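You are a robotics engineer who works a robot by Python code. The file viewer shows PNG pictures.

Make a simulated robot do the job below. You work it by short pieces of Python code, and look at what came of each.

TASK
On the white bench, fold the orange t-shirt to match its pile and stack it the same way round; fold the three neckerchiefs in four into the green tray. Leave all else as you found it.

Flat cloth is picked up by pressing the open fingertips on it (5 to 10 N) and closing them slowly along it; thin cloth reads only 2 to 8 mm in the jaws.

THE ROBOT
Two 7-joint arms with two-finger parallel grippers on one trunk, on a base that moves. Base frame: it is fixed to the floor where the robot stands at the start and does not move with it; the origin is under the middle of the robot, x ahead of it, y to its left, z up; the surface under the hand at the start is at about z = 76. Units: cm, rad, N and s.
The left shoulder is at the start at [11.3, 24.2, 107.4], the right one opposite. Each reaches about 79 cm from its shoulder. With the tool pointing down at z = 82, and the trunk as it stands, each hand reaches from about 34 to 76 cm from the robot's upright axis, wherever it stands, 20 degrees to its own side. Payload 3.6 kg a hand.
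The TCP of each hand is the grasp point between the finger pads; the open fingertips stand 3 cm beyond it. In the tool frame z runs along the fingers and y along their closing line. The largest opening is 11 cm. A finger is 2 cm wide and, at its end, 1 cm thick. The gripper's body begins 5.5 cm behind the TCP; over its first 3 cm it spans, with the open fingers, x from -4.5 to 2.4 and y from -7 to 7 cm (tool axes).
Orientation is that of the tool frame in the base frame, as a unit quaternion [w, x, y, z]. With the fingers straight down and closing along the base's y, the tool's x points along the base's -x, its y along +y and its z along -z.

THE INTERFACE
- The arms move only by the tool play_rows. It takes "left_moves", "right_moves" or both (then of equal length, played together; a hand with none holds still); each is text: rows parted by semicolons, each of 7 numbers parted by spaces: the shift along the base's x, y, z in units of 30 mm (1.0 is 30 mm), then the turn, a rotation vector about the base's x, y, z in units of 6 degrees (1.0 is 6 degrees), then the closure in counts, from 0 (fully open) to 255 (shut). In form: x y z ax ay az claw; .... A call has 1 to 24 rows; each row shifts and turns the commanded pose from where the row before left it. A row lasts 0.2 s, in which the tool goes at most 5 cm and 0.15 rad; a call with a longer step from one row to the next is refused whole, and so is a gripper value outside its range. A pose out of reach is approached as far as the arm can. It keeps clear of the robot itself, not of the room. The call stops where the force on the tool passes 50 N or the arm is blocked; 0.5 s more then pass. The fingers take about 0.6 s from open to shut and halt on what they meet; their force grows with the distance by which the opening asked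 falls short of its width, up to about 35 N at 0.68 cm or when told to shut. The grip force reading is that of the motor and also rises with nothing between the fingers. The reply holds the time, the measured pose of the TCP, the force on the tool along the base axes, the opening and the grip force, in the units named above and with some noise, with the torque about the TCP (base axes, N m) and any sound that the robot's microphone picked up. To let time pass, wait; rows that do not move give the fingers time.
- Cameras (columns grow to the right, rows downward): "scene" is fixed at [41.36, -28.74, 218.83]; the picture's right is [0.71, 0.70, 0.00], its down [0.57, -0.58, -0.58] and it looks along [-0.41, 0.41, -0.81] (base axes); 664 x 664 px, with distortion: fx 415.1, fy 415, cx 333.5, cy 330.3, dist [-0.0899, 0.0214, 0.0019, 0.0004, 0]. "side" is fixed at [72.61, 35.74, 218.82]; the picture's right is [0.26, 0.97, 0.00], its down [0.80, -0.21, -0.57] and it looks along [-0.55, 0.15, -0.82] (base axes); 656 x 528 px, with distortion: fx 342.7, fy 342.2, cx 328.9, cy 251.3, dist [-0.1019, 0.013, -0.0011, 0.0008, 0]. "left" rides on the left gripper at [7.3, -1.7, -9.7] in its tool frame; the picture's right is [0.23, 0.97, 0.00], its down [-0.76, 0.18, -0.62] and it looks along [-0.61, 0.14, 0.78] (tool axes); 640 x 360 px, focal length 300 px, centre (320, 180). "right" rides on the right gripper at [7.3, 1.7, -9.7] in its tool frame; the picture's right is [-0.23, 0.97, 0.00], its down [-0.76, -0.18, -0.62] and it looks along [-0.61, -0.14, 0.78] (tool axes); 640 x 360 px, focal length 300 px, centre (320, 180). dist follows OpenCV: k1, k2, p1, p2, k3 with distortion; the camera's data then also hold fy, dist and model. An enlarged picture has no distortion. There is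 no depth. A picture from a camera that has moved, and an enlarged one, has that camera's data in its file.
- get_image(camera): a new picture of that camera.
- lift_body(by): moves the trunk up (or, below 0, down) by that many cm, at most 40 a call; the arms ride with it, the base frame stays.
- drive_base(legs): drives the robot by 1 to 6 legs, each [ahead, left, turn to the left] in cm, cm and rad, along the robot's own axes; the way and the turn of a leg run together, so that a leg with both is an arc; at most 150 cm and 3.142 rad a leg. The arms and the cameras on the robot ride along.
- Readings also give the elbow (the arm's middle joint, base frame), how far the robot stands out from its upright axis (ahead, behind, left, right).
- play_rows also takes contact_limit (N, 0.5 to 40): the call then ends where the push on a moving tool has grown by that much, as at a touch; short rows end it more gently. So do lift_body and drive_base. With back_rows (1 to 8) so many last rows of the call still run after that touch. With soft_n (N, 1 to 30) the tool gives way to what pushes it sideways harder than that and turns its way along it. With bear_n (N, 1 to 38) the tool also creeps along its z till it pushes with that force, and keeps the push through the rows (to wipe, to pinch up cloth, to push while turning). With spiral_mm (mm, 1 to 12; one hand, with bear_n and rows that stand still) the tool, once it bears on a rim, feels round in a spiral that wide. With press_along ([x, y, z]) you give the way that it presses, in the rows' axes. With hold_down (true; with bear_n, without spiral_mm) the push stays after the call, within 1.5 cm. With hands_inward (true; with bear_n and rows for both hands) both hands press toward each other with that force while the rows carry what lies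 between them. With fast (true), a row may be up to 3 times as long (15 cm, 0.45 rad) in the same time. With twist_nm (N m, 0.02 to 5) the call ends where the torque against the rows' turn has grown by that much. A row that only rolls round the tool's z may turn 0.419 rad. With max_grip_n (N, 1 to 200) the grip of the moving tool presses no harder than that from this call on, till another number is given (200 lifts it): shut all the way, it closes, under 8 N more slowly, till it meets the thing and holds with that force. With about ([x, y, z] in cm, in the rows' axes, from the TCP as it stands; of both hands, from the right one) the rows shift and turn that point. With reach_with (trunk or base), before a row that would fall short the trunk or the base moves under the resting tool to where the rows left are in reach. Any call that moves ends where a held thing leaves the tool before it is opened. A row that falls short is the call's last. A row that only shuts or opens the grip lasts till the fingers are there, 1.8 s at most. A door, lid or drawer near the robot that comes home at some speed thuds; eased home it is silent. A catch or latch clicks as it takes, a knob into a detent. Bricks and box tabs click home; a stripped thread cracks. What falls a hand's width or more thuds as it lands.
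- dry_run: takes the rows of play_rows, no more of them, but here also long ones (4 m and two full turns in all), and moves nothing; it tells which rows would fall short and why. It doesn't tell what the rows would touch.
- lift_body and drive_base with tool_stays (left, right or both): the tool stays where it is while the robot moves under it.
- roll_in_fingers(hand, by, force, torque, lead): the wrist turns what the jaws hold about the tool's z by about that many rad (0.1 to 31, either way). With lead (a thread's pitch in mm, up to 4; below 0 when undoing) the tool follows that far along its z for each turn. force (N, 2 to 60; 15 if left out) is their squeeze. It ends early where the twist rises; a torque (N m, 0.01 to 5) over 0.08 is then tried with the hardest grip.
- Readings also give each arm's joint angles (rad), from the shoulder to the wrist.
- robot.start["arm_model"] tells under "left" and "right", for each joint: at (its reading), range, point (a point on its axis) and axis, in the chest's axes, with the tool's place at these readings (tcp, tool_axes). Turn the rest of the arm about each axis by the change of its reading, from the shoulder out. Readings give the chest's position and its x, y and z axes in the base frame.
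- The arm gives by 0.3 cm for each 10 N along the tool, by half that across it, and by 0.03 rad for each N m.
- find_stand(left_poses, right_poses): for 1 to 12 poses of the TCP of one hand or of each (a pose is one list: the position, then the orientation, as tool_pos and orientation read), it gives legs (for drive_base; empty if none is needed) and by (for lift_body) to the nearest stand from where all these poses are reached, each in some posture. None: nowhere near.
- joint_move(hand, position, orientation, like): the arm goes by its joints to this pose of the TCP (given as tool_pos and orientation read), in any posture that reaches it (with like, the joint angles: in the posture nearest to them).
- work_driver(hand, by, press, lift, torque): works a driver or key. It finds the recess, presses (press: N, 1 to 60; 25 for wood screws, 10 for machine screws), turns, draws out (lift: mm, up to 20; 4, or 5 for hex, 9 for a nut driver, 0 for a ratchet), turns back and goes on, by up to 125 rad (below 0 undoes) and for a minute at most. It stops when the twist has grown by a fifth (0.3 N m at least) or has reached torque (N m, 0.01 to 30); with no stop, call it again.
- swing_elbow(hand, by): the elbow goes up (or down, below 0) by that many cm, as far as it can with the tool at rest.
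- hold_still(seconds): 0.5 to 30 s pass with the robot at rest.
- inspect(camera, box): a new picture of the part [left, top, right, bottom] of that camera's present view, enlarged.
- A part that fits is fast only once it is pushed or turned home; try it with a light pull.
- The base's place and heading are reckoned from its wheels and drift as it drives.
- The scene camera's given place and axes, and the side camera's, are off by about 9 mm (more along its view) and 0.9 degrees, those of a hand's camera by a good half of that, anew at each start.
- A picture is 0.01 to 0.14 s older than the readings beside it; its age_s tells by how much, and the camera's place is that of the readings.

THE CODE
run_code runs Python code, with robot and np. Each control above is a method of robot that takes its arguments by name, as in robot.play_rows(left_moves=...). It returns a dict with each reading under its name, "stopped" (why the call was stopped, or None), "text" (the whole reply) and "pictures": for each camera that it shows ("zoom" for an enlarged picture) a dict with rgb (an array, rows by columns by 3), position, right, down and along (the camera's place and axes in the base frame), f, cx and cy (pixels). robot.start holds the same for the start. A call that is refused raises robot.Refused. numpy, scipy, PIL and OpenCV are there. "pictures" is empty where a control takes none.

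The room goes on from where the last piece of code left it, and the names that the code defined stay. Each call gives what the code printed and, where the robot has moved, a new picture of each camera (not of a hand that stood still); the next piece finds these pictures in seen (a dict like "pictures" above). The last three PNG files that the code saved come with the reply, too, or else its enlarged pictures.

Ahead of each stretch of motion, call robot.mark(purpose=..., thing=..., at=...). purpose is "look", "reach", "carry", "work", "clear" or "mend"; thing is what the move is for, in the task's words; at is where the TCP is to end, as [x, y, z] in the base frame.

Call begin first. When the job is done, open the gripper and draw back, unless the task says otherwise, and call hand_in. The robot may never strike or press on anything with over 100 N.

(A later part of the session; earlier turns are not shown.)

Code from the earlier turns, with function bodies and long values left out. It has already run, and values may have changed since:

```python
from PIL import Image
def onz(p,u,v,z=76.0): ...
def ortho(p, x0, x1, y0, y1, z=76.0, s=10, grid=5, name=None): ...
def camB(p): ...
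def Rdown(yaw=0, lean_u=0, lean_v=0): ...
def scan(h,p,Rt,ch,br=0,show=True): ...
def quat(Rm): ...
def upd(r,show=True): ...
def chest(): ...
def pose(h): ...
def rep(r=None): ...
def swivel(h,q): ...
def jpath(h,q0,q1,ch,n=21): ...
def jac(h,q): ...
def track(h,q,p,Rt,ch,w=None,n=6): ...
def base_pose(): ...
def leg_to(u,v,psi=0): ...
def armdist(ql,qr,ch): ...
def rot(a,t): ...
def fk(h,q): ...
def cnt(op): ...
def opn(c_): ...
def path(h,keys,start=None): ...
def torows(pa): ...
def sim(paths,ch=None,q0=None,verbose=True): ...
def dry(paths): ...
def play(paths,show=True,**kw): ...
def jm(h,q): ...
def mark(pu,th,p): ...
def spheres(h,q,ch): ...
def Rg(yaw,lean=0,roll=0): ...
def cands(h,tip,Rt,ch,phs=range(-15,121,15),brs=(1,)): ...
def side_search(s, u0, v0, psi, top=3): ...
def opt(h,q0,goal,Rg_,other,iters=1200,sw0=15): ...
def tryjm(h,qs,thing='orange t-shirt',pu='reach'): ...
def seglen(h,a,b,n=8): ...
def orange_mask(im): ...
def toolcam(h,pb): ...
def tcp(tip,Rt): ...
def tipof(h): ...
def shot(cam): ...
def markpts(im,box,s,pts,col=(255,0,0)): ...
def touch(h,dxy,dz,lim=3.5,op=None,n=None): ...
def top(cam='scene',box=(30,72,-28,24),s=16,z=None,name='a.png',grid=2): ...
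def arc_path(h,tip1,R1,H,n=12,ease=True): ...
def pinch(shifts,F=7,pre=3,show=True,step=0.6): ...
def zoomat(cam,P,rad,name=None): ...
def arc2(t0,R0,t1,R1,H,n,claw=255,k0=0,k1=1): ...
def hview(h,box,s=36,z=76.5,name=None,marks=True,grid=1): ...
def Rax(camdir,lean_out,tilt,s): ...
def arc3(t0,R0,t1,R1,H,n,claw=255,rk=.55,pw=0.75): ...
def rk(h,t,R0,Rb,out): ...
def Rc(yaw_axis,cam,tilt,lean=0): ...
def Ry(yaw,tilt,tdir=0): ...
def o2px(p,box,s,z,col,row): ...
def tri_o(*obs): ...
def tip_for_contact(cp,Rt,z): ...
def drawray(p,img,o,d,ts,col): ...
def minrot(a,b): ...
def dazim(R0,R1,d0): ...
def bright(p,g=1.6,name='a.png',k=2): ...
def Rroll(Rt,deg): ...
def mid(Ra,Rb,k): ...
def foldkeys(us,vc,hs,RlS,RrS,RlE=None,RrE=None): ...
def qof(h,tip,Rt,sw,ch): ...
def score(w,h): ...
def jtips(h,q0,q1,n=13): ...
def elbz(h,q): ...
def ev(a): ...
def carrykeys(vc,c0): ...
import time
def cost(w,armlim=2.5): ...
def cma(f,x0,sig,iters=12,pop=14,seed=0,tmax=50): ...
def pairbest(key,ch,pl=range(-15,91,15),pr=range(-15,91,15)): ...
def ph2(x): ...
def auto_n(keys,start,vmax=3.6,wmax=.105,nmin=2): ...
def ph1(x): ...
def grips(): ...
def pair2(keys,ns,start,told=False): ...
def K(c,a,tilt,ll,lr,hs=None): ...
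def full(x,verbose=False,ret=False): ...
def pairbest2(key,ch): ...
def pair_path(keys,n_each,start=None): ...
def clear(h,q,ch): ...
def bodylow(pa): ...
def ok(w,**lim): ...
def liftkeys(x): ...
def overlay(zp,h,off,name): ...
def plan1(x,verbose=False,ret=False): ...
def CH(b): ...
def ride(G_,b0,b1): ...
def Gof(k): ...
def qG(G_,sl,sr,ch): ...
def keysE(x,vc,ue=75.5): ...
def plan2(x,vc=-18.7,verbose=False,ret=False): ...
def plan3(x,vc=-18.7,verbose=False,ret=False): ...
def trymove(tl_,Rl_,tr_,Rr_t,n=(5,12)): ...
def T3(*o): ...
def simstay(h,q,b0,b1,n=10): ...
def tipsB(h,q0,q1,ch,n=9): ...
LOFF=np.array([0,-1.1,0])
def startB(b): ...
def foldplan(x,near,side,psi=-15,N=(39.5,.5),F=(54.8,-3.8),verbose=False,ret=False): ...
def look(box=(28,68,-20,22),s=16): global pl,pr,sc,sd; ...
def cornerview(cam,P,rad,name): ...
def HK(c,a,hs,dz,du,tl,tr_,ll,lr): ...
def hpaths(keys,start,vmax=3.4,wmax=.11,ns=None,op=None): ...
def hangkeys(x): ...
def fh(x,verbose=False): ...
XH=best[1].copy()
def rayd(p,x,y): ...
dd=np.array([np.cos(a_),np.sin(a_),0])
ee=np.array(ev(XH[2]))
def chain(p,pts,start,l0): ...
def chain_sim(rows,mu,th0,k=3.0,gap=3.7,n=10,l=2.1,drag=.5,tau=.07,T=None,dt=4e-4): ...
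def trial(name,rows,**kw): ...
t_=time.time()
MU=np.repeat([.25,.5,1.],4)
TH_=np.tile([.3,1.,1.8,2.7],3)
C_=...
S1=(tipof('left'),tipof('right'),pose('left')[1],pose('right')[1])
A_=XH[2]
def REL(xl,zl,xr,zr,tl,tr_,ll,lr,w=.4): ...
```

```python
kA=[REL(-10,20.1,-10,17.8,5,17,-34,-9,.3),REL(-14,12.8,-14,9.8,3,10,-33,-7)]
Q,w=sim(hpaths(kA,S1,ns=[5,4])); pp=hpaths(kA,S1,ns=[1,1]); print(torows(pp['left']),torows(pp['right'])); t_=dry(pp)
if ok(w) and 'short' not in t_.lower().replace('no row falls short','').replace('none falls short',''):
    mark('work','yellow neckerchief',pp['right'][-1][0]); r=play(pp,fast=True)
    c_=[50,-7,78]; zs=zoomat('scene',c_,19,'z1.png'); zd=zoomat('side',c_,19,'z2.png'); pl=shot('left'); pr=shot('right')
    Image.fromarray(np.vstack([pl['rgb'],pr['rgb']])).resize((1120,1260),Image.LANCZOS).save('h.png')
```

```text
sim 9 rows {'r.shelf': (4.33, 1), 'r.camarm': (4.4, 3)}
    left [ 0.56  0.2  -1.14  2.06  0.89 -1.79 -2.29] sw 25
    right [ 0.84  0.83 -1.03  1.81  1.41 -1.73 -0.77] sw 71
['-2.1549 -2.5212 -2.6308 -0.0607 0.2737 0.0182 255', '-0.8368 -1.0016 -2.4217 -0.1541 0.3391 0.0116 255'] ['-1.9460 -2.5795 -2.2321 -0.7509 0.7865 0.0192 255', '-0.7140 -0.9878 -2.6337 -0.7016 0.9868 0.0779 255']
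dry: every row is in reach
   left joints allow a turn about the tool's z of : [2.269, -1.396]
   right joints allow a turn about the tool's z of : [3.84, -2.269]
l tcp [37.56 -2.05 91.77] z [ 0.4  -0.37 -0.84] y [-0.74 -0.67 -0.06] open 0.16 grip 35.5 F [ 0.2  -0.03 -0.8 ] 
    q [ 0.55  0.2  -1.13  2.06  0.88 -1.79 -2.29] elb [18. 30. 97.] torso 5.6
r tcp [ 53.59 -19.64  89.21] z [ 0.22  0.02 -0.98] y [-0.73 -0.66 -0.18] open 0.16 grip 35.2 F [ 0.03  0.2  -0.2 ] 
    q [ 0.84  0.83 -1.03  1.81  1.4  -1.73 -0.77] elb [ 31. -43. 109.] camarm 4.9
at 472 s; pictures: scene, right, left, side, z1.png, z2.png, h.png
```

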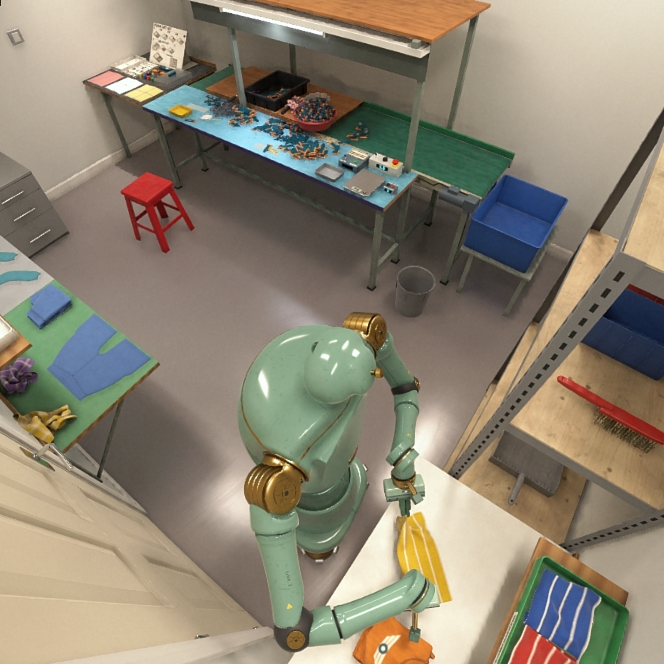

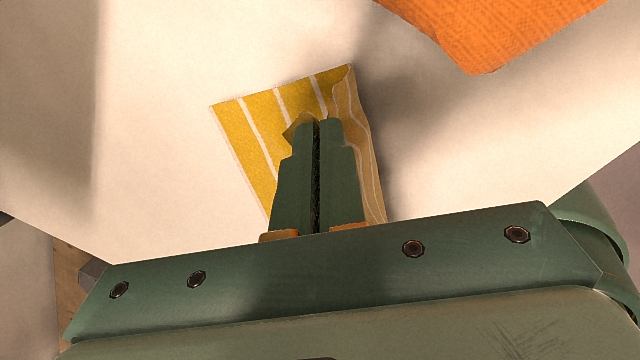

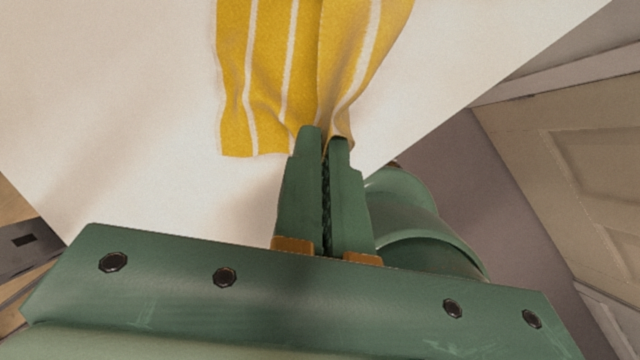

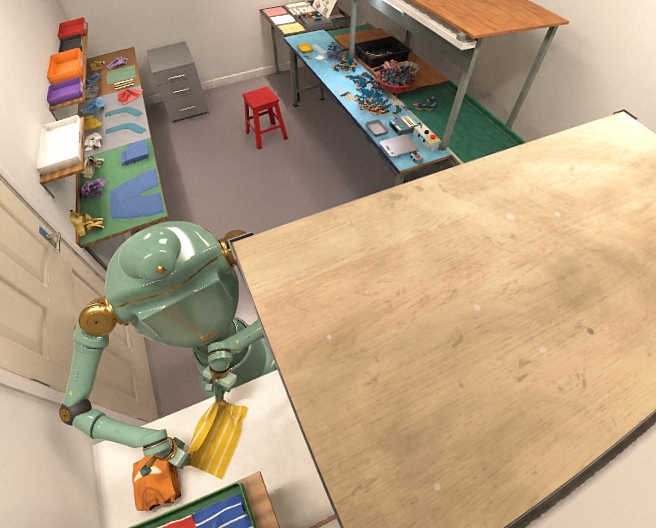

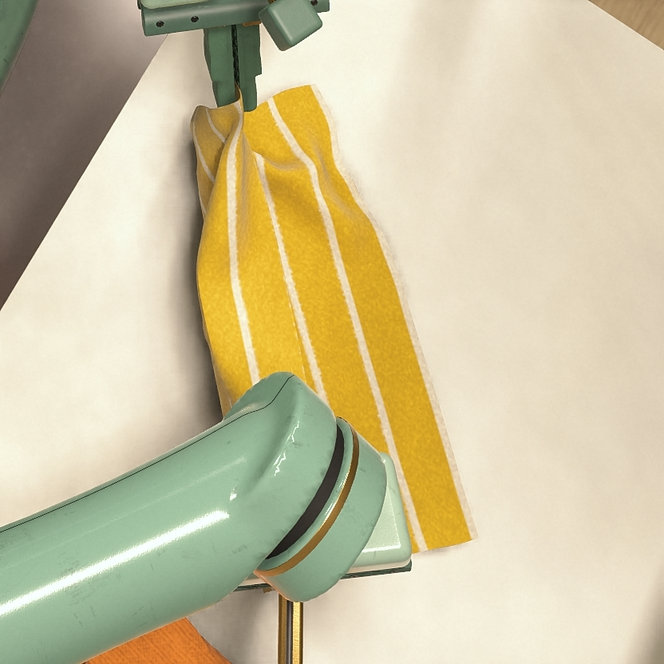

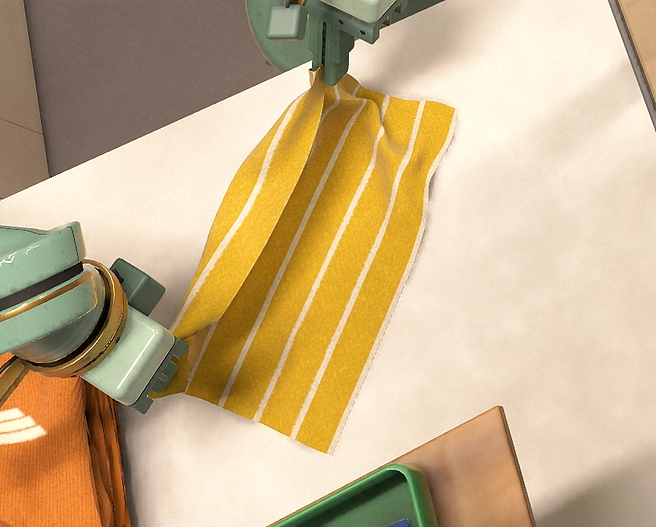

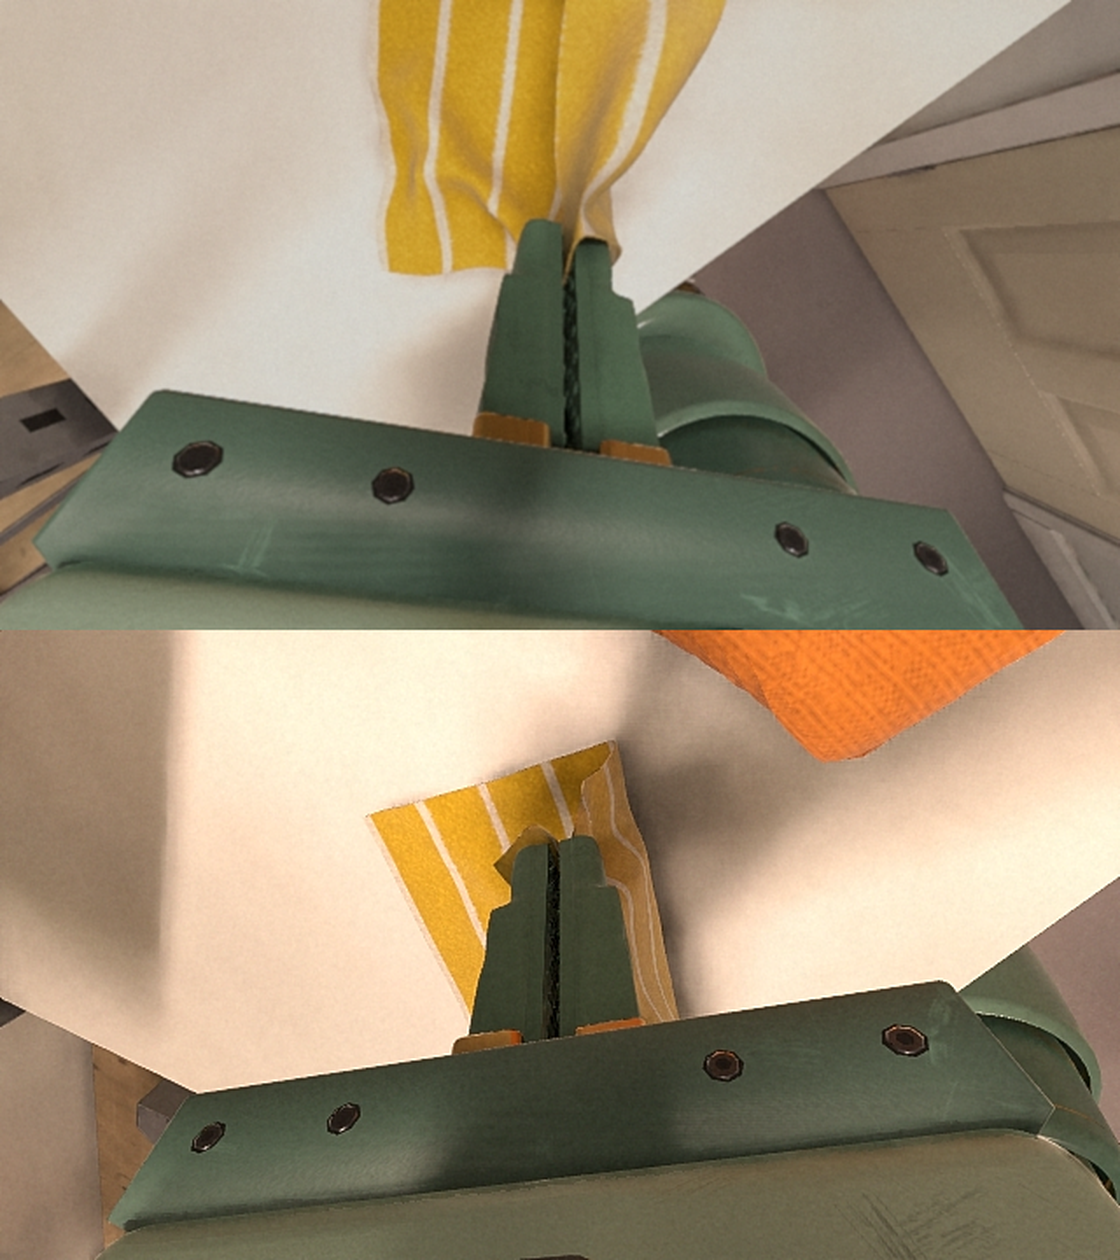

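```python
a=ortho(zd,32,68,-27,10,z=76.5,s=20,grid=2); b=ortho(zs,32,68,-27,10,z=76.5,s=20,grid=2); Image.fromarray(np.hstack([a,b])).save('o.png')
a=ortho(pl,34,54,-10,10,z=76.5,s=34,grid=1); b=ortho(pr,48,68,-26,-6,z=76.5,s=34,grid=1); Image.fromarray(np.hstack([a,b])).save('o2.png')
print('left cam', [np.round(onz(pl,x/1.75,y/1.75,76.5),2) for x,y in[(383,270),(447,272),(505,268)]])
print('right cam',[np.round(onz(pr,x/1.75,(y-630)/1.75,76.5),2) for x,y in[(366,816),(420,801),(482,783),(546,762),(612,741)]])
print('side',[np.round(onz(zd,x,y,76.5),2) for x,y in[(459,109),(335,456),(296,439),(260,422),(222,405)]])
print('scene',[np.round(onz(zs,x,y,76.5),2) for x,y in[(317,85),(479,539)]])
print(tipof('left'),tipof('right'))
```

```text
left cam [array([43.02,  4.  , 76.5 ]), array([40.98,  1.49, 76.5 ]), array([39.34, -1.02, 76.5 ])]
right cam [array([ 63.39, -11.39,  76.5 ]), array([ 61.18, -13.69,  76.5 ]), array([ 58.86, -16.14,  76.5 ]), array([ 56.72, -18.55,  76.5 ]), array([ 54.71, -20.78,  76.5 ])]
side [array([43.06,  5.32, 76.5 ]), array([ 63.76, -11.08,  76.5 ]), array([ 61.36, -13.69,  76.5 ]), array([ 59.03, -16.1 ,  76.5 ]), array([ 56.61, -18.69,  76.5 ])]
scene [array([43.06,  5.11, 76.5 ]), array([ 63.21, -11.78,  76.5 ])]
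[38.76 -3.17 89.26] [ 54.23 -19.57  86.28]
at 472 s; pictures: o.png, o2.png
```

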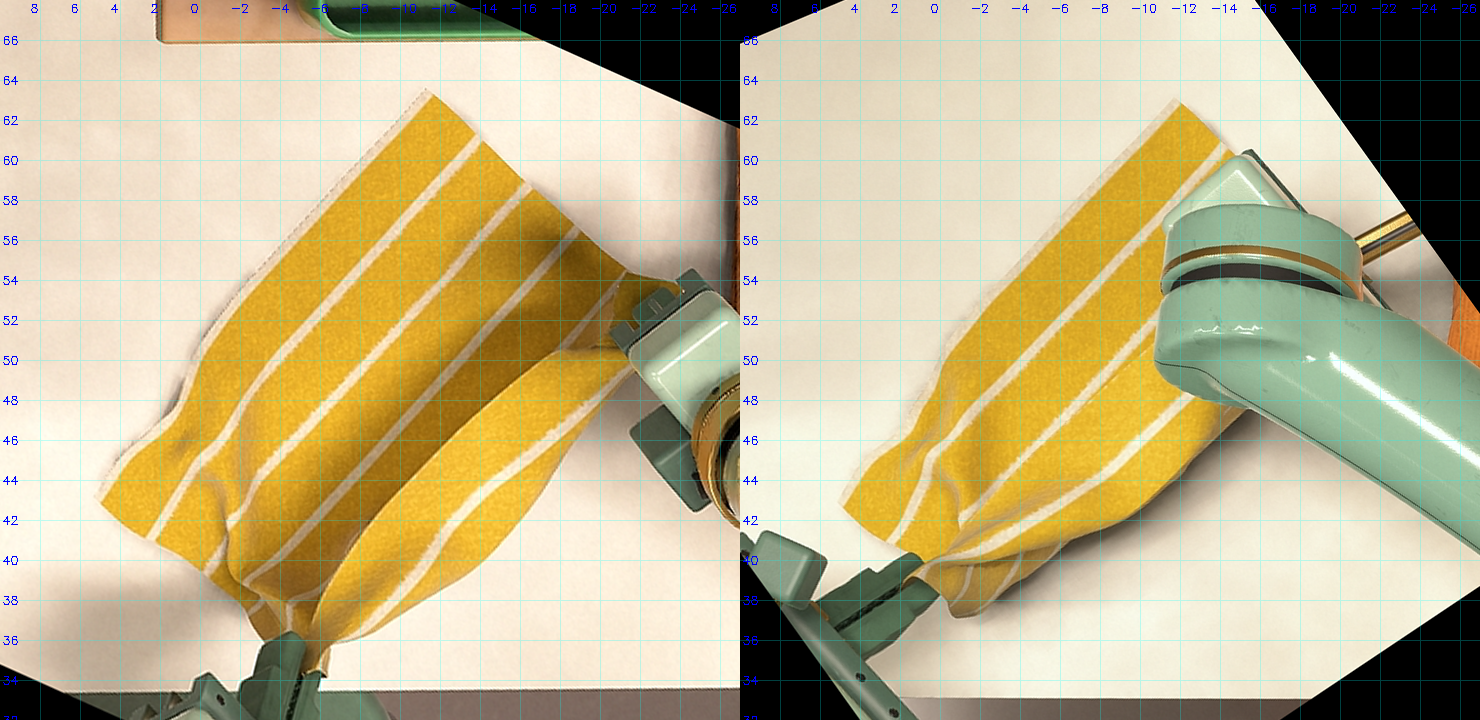

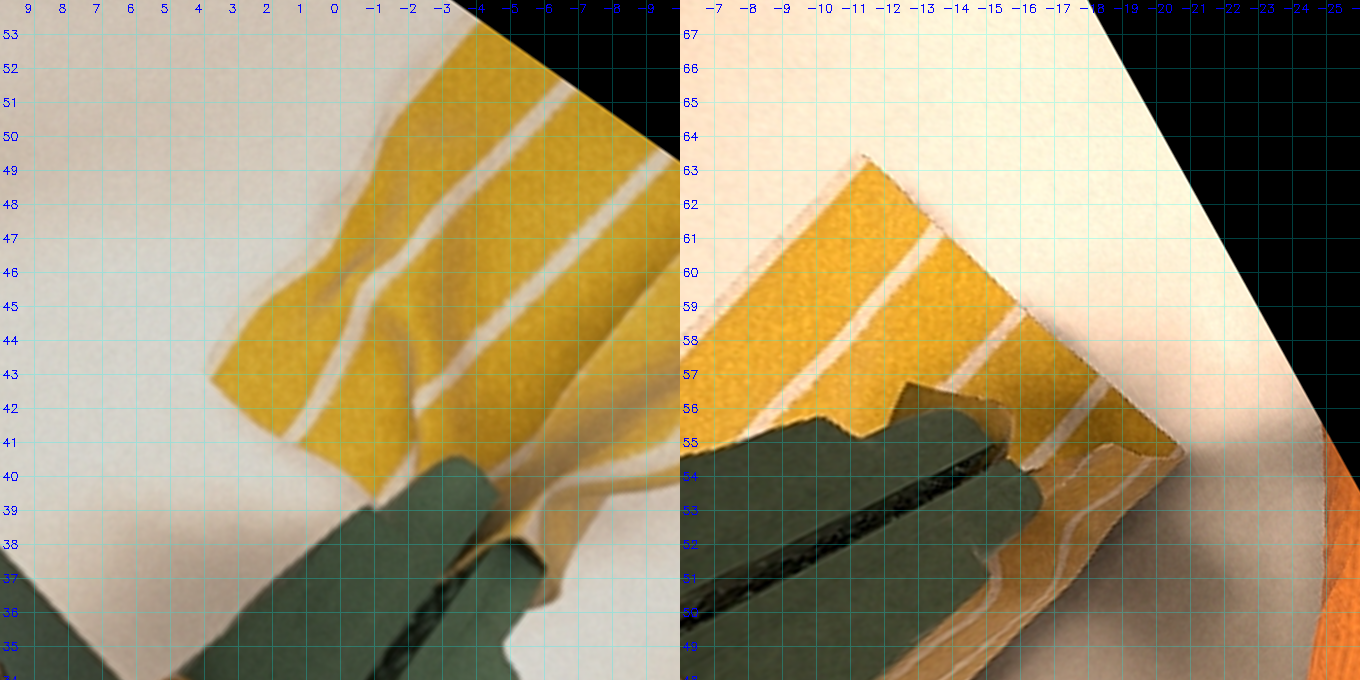

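```python
S2=(tipof('left'),tipof('right'),pose('left')[1],pose('right')[1])
TL=np.array([43.3,2.8,77.7]); TR=np.array([59.45,-13.75,77.4]); dl=np.array([.57,.82,0]); dr=np.array([.68,.735,0])
def kB_(tl,ll):
    f=lambda k,a0,a1:a0+(a1-a0)*k
    return [(TL-dl*b1+[0,0,h1],TR-dr*b2+[0,0,h2],Rc(f(k,A_,50),-1,f(k,3,tl),f(k,-33,ll)),Rc(f(k,A_,47),-1,f(k,10,2),f(k,-7,-10))) for k,b1,h1,b2,h2 in((.4,3.6,7,3.7,5.3),(.8,.8,2.6,.6,1.9),(1,0,0,0,0))]
for tl,ll in((-6,-33),(-14,-33),(-20,-30),(-14,-40)):
    pp=hpaths(kB_(tl,ll),S2,ns=[3,3,2]); print(tl,ll); Q,w=sim(pp)
print([round(float(np.linalg.norm(a[0]+3*a[1][:,2]-LOFF-b[0]-3*b[1][:,2])),1) for a,b in zip(pp['left'],pp['right'])])
```

```text
-6 -33
sim 8 rows {}
    left [ 0.5   0.34 -1.06  1.7   0.82 -1.2  -2.58] sw 33
    right [ 0.92  0.42 -1.13  1.2   1.23 -1.64 -1.03] sw 62
-14 -33
sim 8 rows {}
    left [ 0.5   0.35 -1.01  1.65  1.   -1.16 -2.69] sw 35
    right [ 0.92  0.42 -1.13  1.2   1.23 -1.64 -1.03] sw 62
-20 -30
sim 8 rows {'l.post': (3.97, 8)}
    left [ 0.52  0.33 -0.97  1.59  1.18 -1.22 -2.74] sw 35
    right [ 0.92  0.42 -1.13  1.2   1.23 -1.64 -1.03] sw 62
-14 -40
sim 8 rows {}
    left [ 0.45  0.39 -1.03  1.68  0.9  -0.95 -2.73] sw 36
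    right [ 0.92  0.42 -1.13  1.2   1.23 -1.64 -1.03] sw 62
[23.5, 23.5, 23.5, 23.5, 23.6, 23.7, 23.8, 23.9, 23.9]
at 472 s; pictures: none, as the robot has not moved
```

```python
pp=hpaths(kB_(-15,-35),S2,ns=[3,3,2]); Q,w=sim(pp)
def look2(c_=(50,-8,77),box=(32,68,-27,10)):
    global zs,zd,pl,pr
    zs=zoomat('scene',c_,20); zd=zoomat('side',c_,20); pl=shot('left'); pr=shot('right')
    a=ortho(zd,*box,z=76.6,s=20,grid=2); b=ortho(zs,*box,z=76.6,s=20,grid=2); Image.fromarray(np.hstack([a,b])).save('o.png')
    Image.fromarray(np.vstack([pl['rgb'],pr['rgb']])).resize((1120,1260),Image.LANCZOS).save('h.png')
if ok(w):
    mark('work','yellow neckerchief',pp['right'][-1][0]); r=play(pp); look2()
```

```text
sim 8 rows {}
    left [ 0.49  0.36 -1.01  1.66  1.   -1.09 -2.71] sw 35
    right [ 0.92  0.42 -1.13  1.2   1.23 -1.64 -1.03] sw 62
   left joints allow a turn about the tool's z of : [2.269, -2.618]
   right joints allow a turn about the tool's z of : [4.712, -1.92]
l tcp [42.22  4.35 80.11] z [ 0.3  -0.53 -0.79] y [-0.62 -0.74  0.26] open 0.16 grip 34.9 F [-0.23 -0.17 -0.9 ] 
    q [ 0.49  0.36 -1.01  1.66  1.   -1.1  -2.71] elb [16. 34. 98.] post 5.9
r tcp [ 58.92 -13.63  80.32] z [ 0.15 -0.1  -0.98] y [-0.69 -0.73 -0.03] open 0.16 grip 34.9 F [-0.04  0.41 -0.1 ] 
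    q [ 0.92  0.43 -1.13  1.2   1.24 -1.64 -1.02] elb [ 35. -31. 106.] camarm 5.9
at 475 s; pictures: scene, right, left, side, o.png, h.png
```

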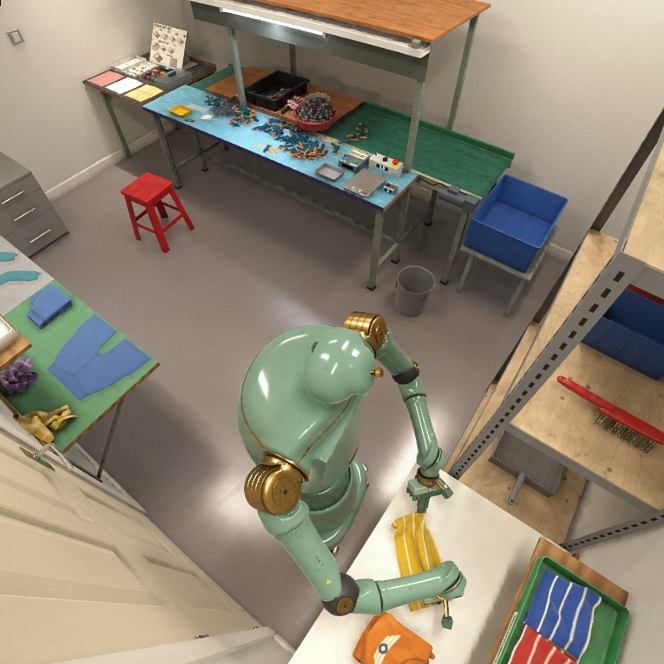

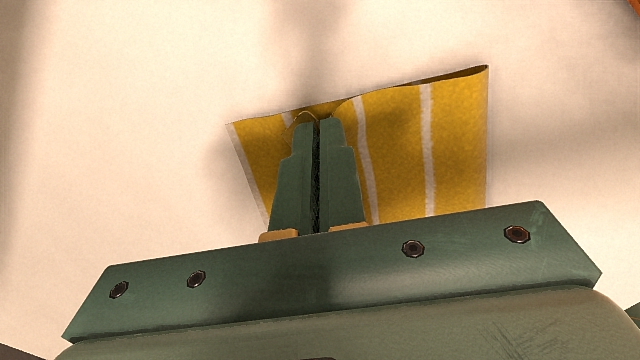

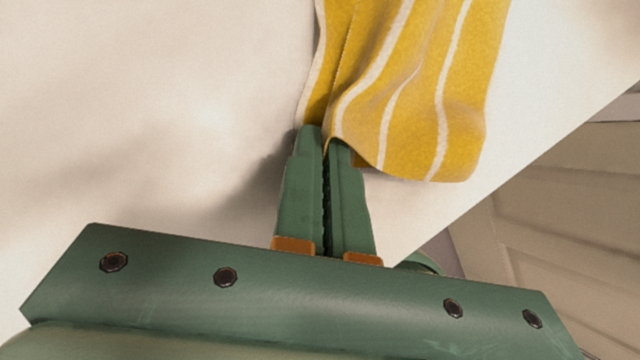

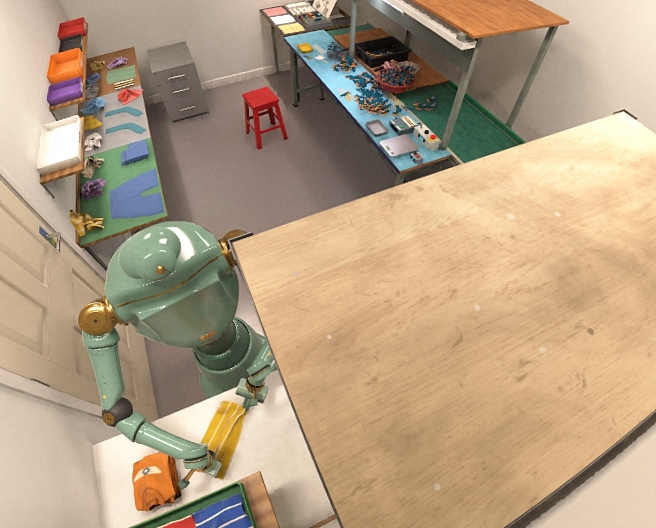

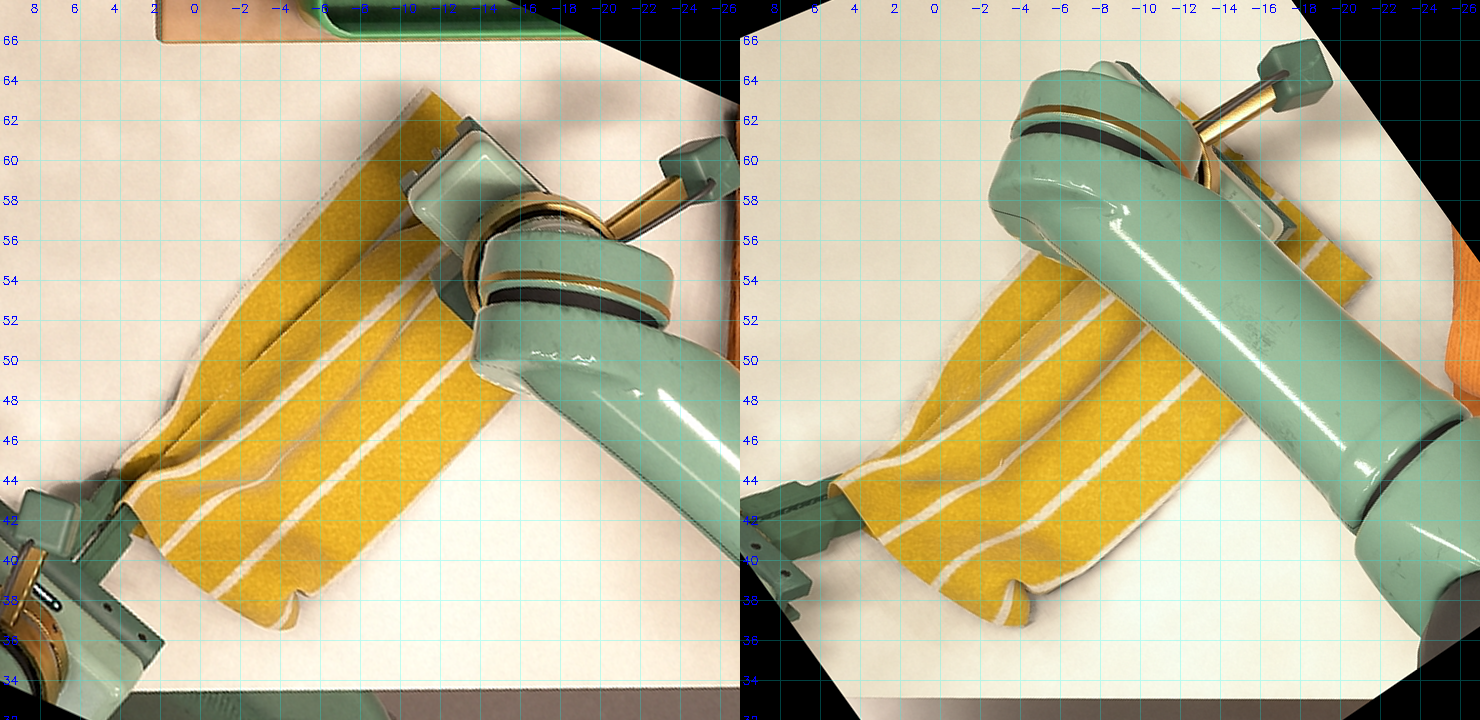

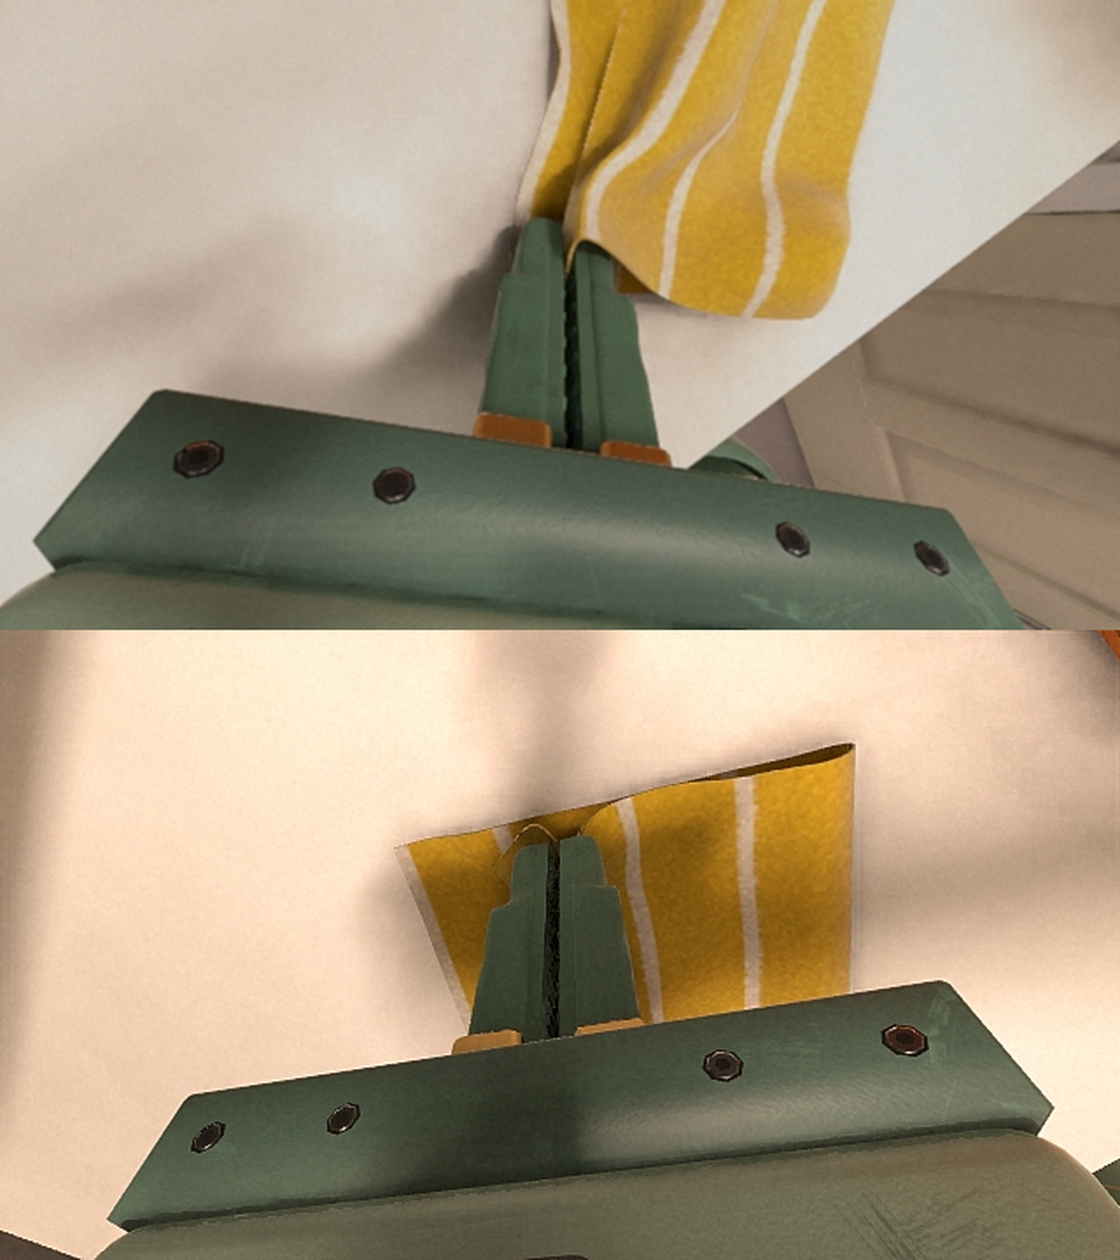

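```python
pL,RL=pose('left'); pR,RR=pose('right')
pp={'left':path('left',[(2,pL+dl*1.9+np.array(ev(50))*.3+[0,0,-.25],None,None)]),'right':path('right',[(2,pR+dr*.2+[0,0,-.35],None,None)])}
Q,w=sim(pp)
if ok(w):
    mark('work','yellow neckerchief',pp['right'][-1][0]); r=play(pp,show=False)
    p0,R0=pose('right'); pa=[(p0,R0,255)]*3+[(p0+dr*o/2,R0,cnt(o)) for o in (.8,1.4,2.0,2.6)]; pa.append(pa[-1])
    r=play({'right':pa},bear_n=3,press_along=[0,0,-1]); print(tipof('right')); look2()
```

```text
sim 2 rows {'l.post': (4.02, 2)}
    left [ 0.51  0.39 -1.    1.64  1.06 -1.08 -2.77] sw 39
    right [ 0.92  0.41 -1.14  1.17  1.23 -1.63 -1.04] sw 62
   right joints allow a turn about the tool's z of : [4.712, -1.92]
l tcp [43.09  6.12 79.88] z [ 0.3  -0.53 -0.79] y [-0.62 -0.74  0.26] open 0.16 grip 35.0 F [-0.53 -0.12 -1.2 ] 
    q [ 0.51  0.4  -1.01  1.64  1.06 -1.07 -2.77] elb [16. 35. 98.] post 4.0
r tcp [ 60.01 -12.46  79.47] z [ 0.14 -0.09 -0.99] y [-0.69 -0.73 -0.03] open 2.56 grip 0.3 F [-0.21 -0.07  2.5 ] 
    q [ 0.94  0.36 -1.14  1.07  1.22 -1.59 -1.08] elb [ 36. -29. 106.] camarm 6.1
[ 60.43 -12.74  76.51]
at 478 s; pictures: scene, right, left, side, o.png, h.png
```

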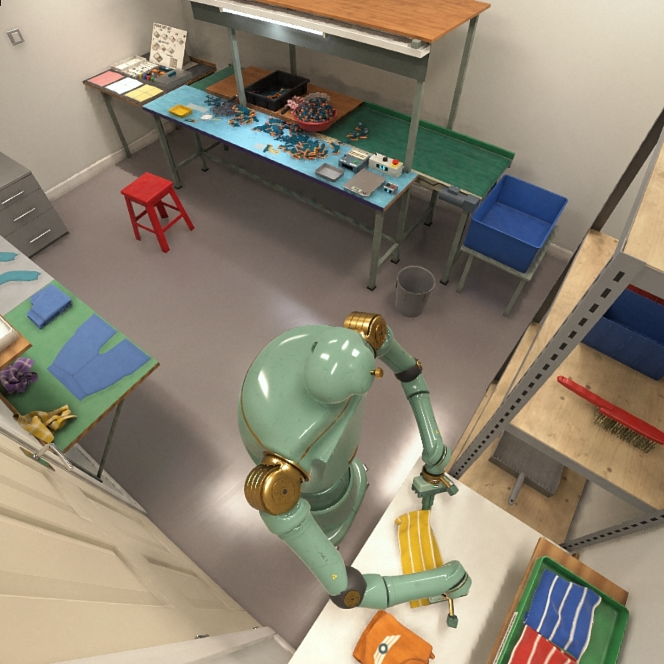

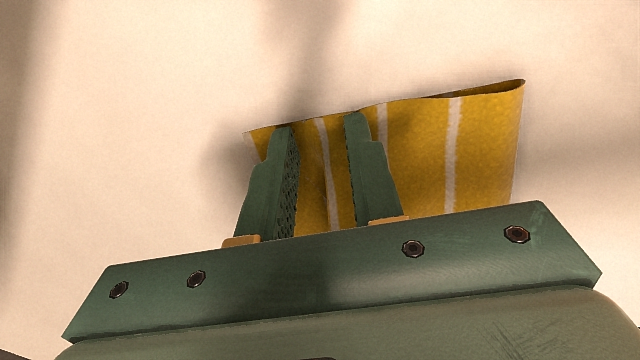

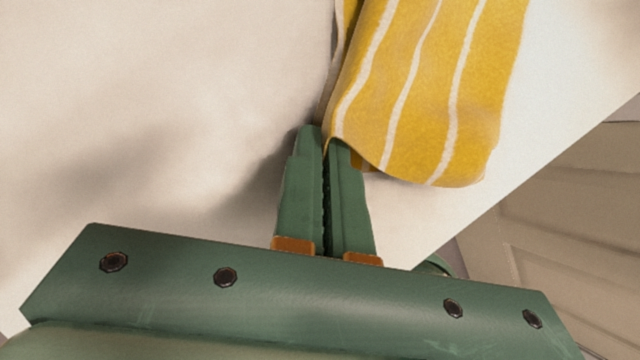

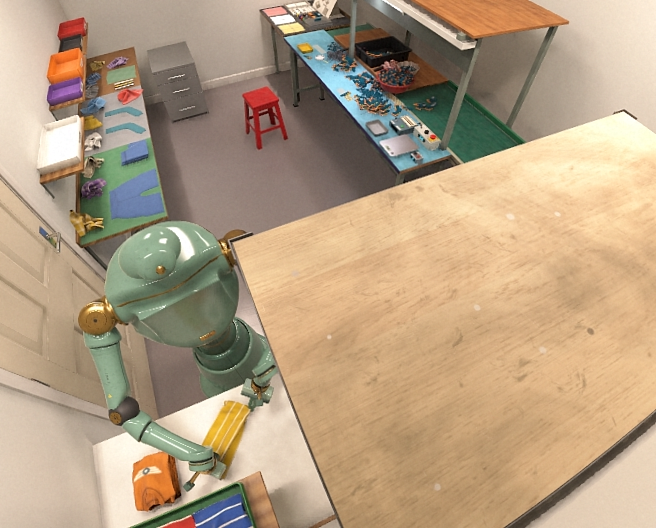

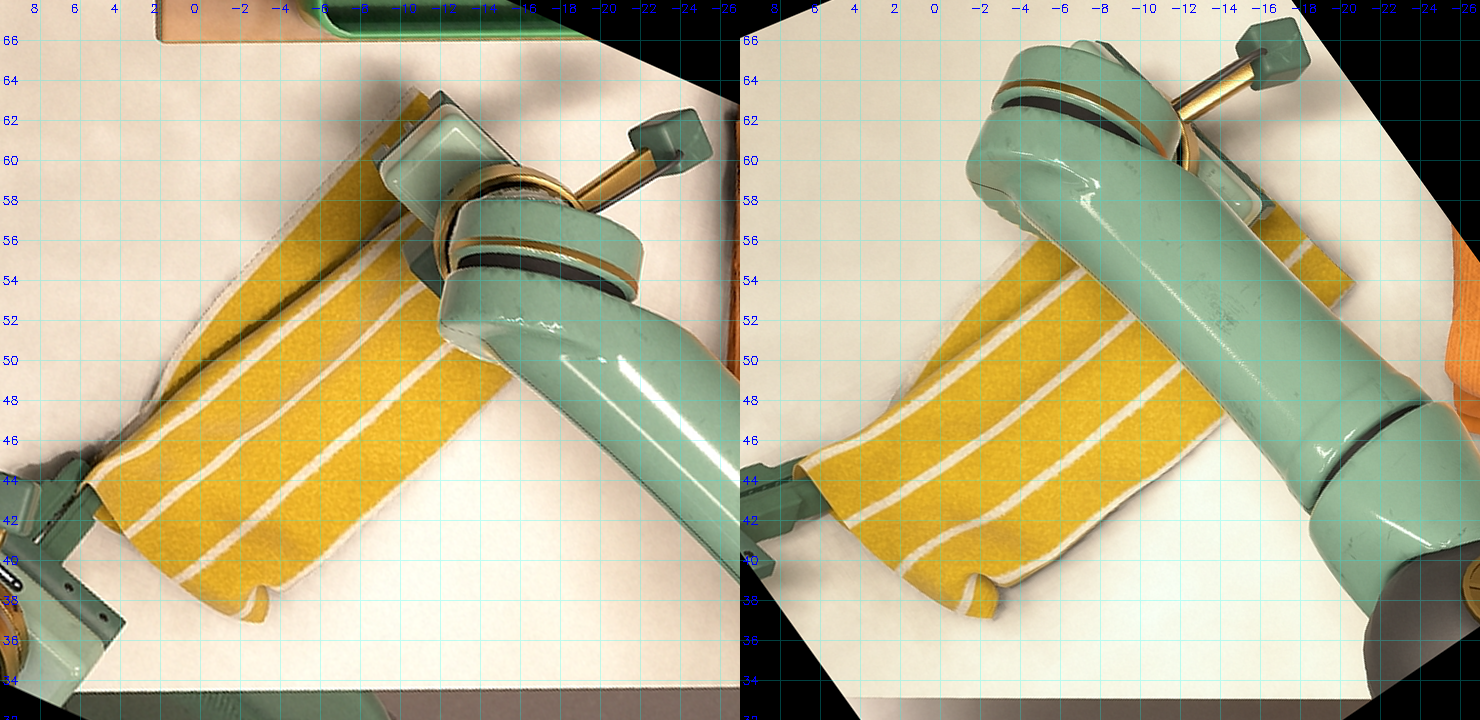

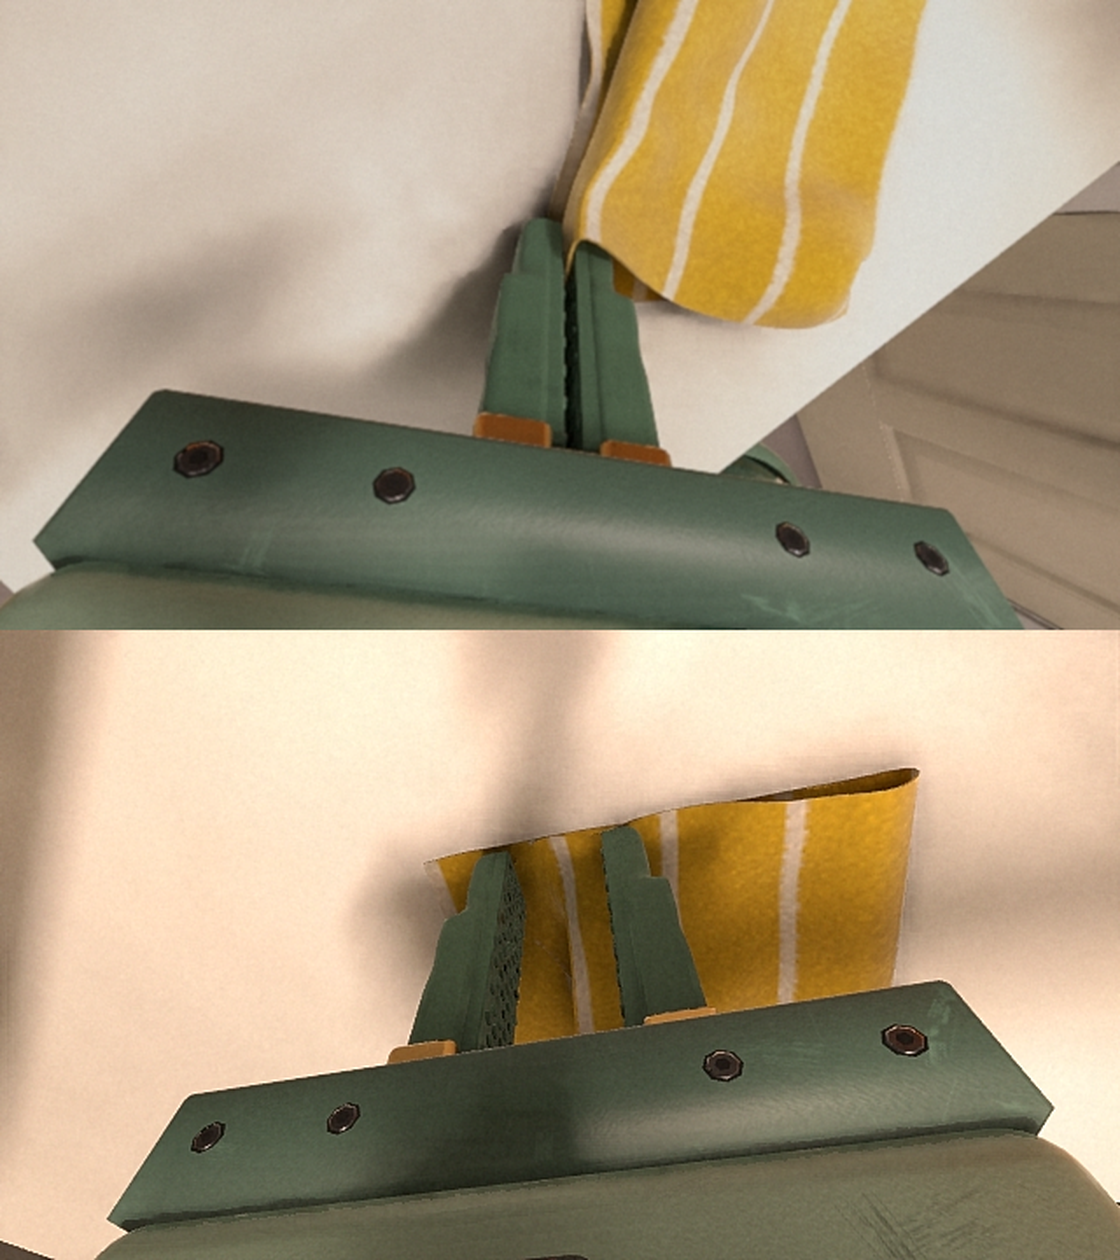

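```python
zd=zoomat('side',[51,-1,77],10); bright(zd,1.3,'z1.png',2)
zs=zoomat('scene',[49,1,77],9); bright(zs,1.2,'z2.png',2)
z=camB(robot.inspect(camera='left',box=[230,0,430,180])['pictures']['zoom']); bright(z,1.3,'z3.png',2)
```

```text
at 478 s; pictures: z1.png, z2.png, z3.png
```

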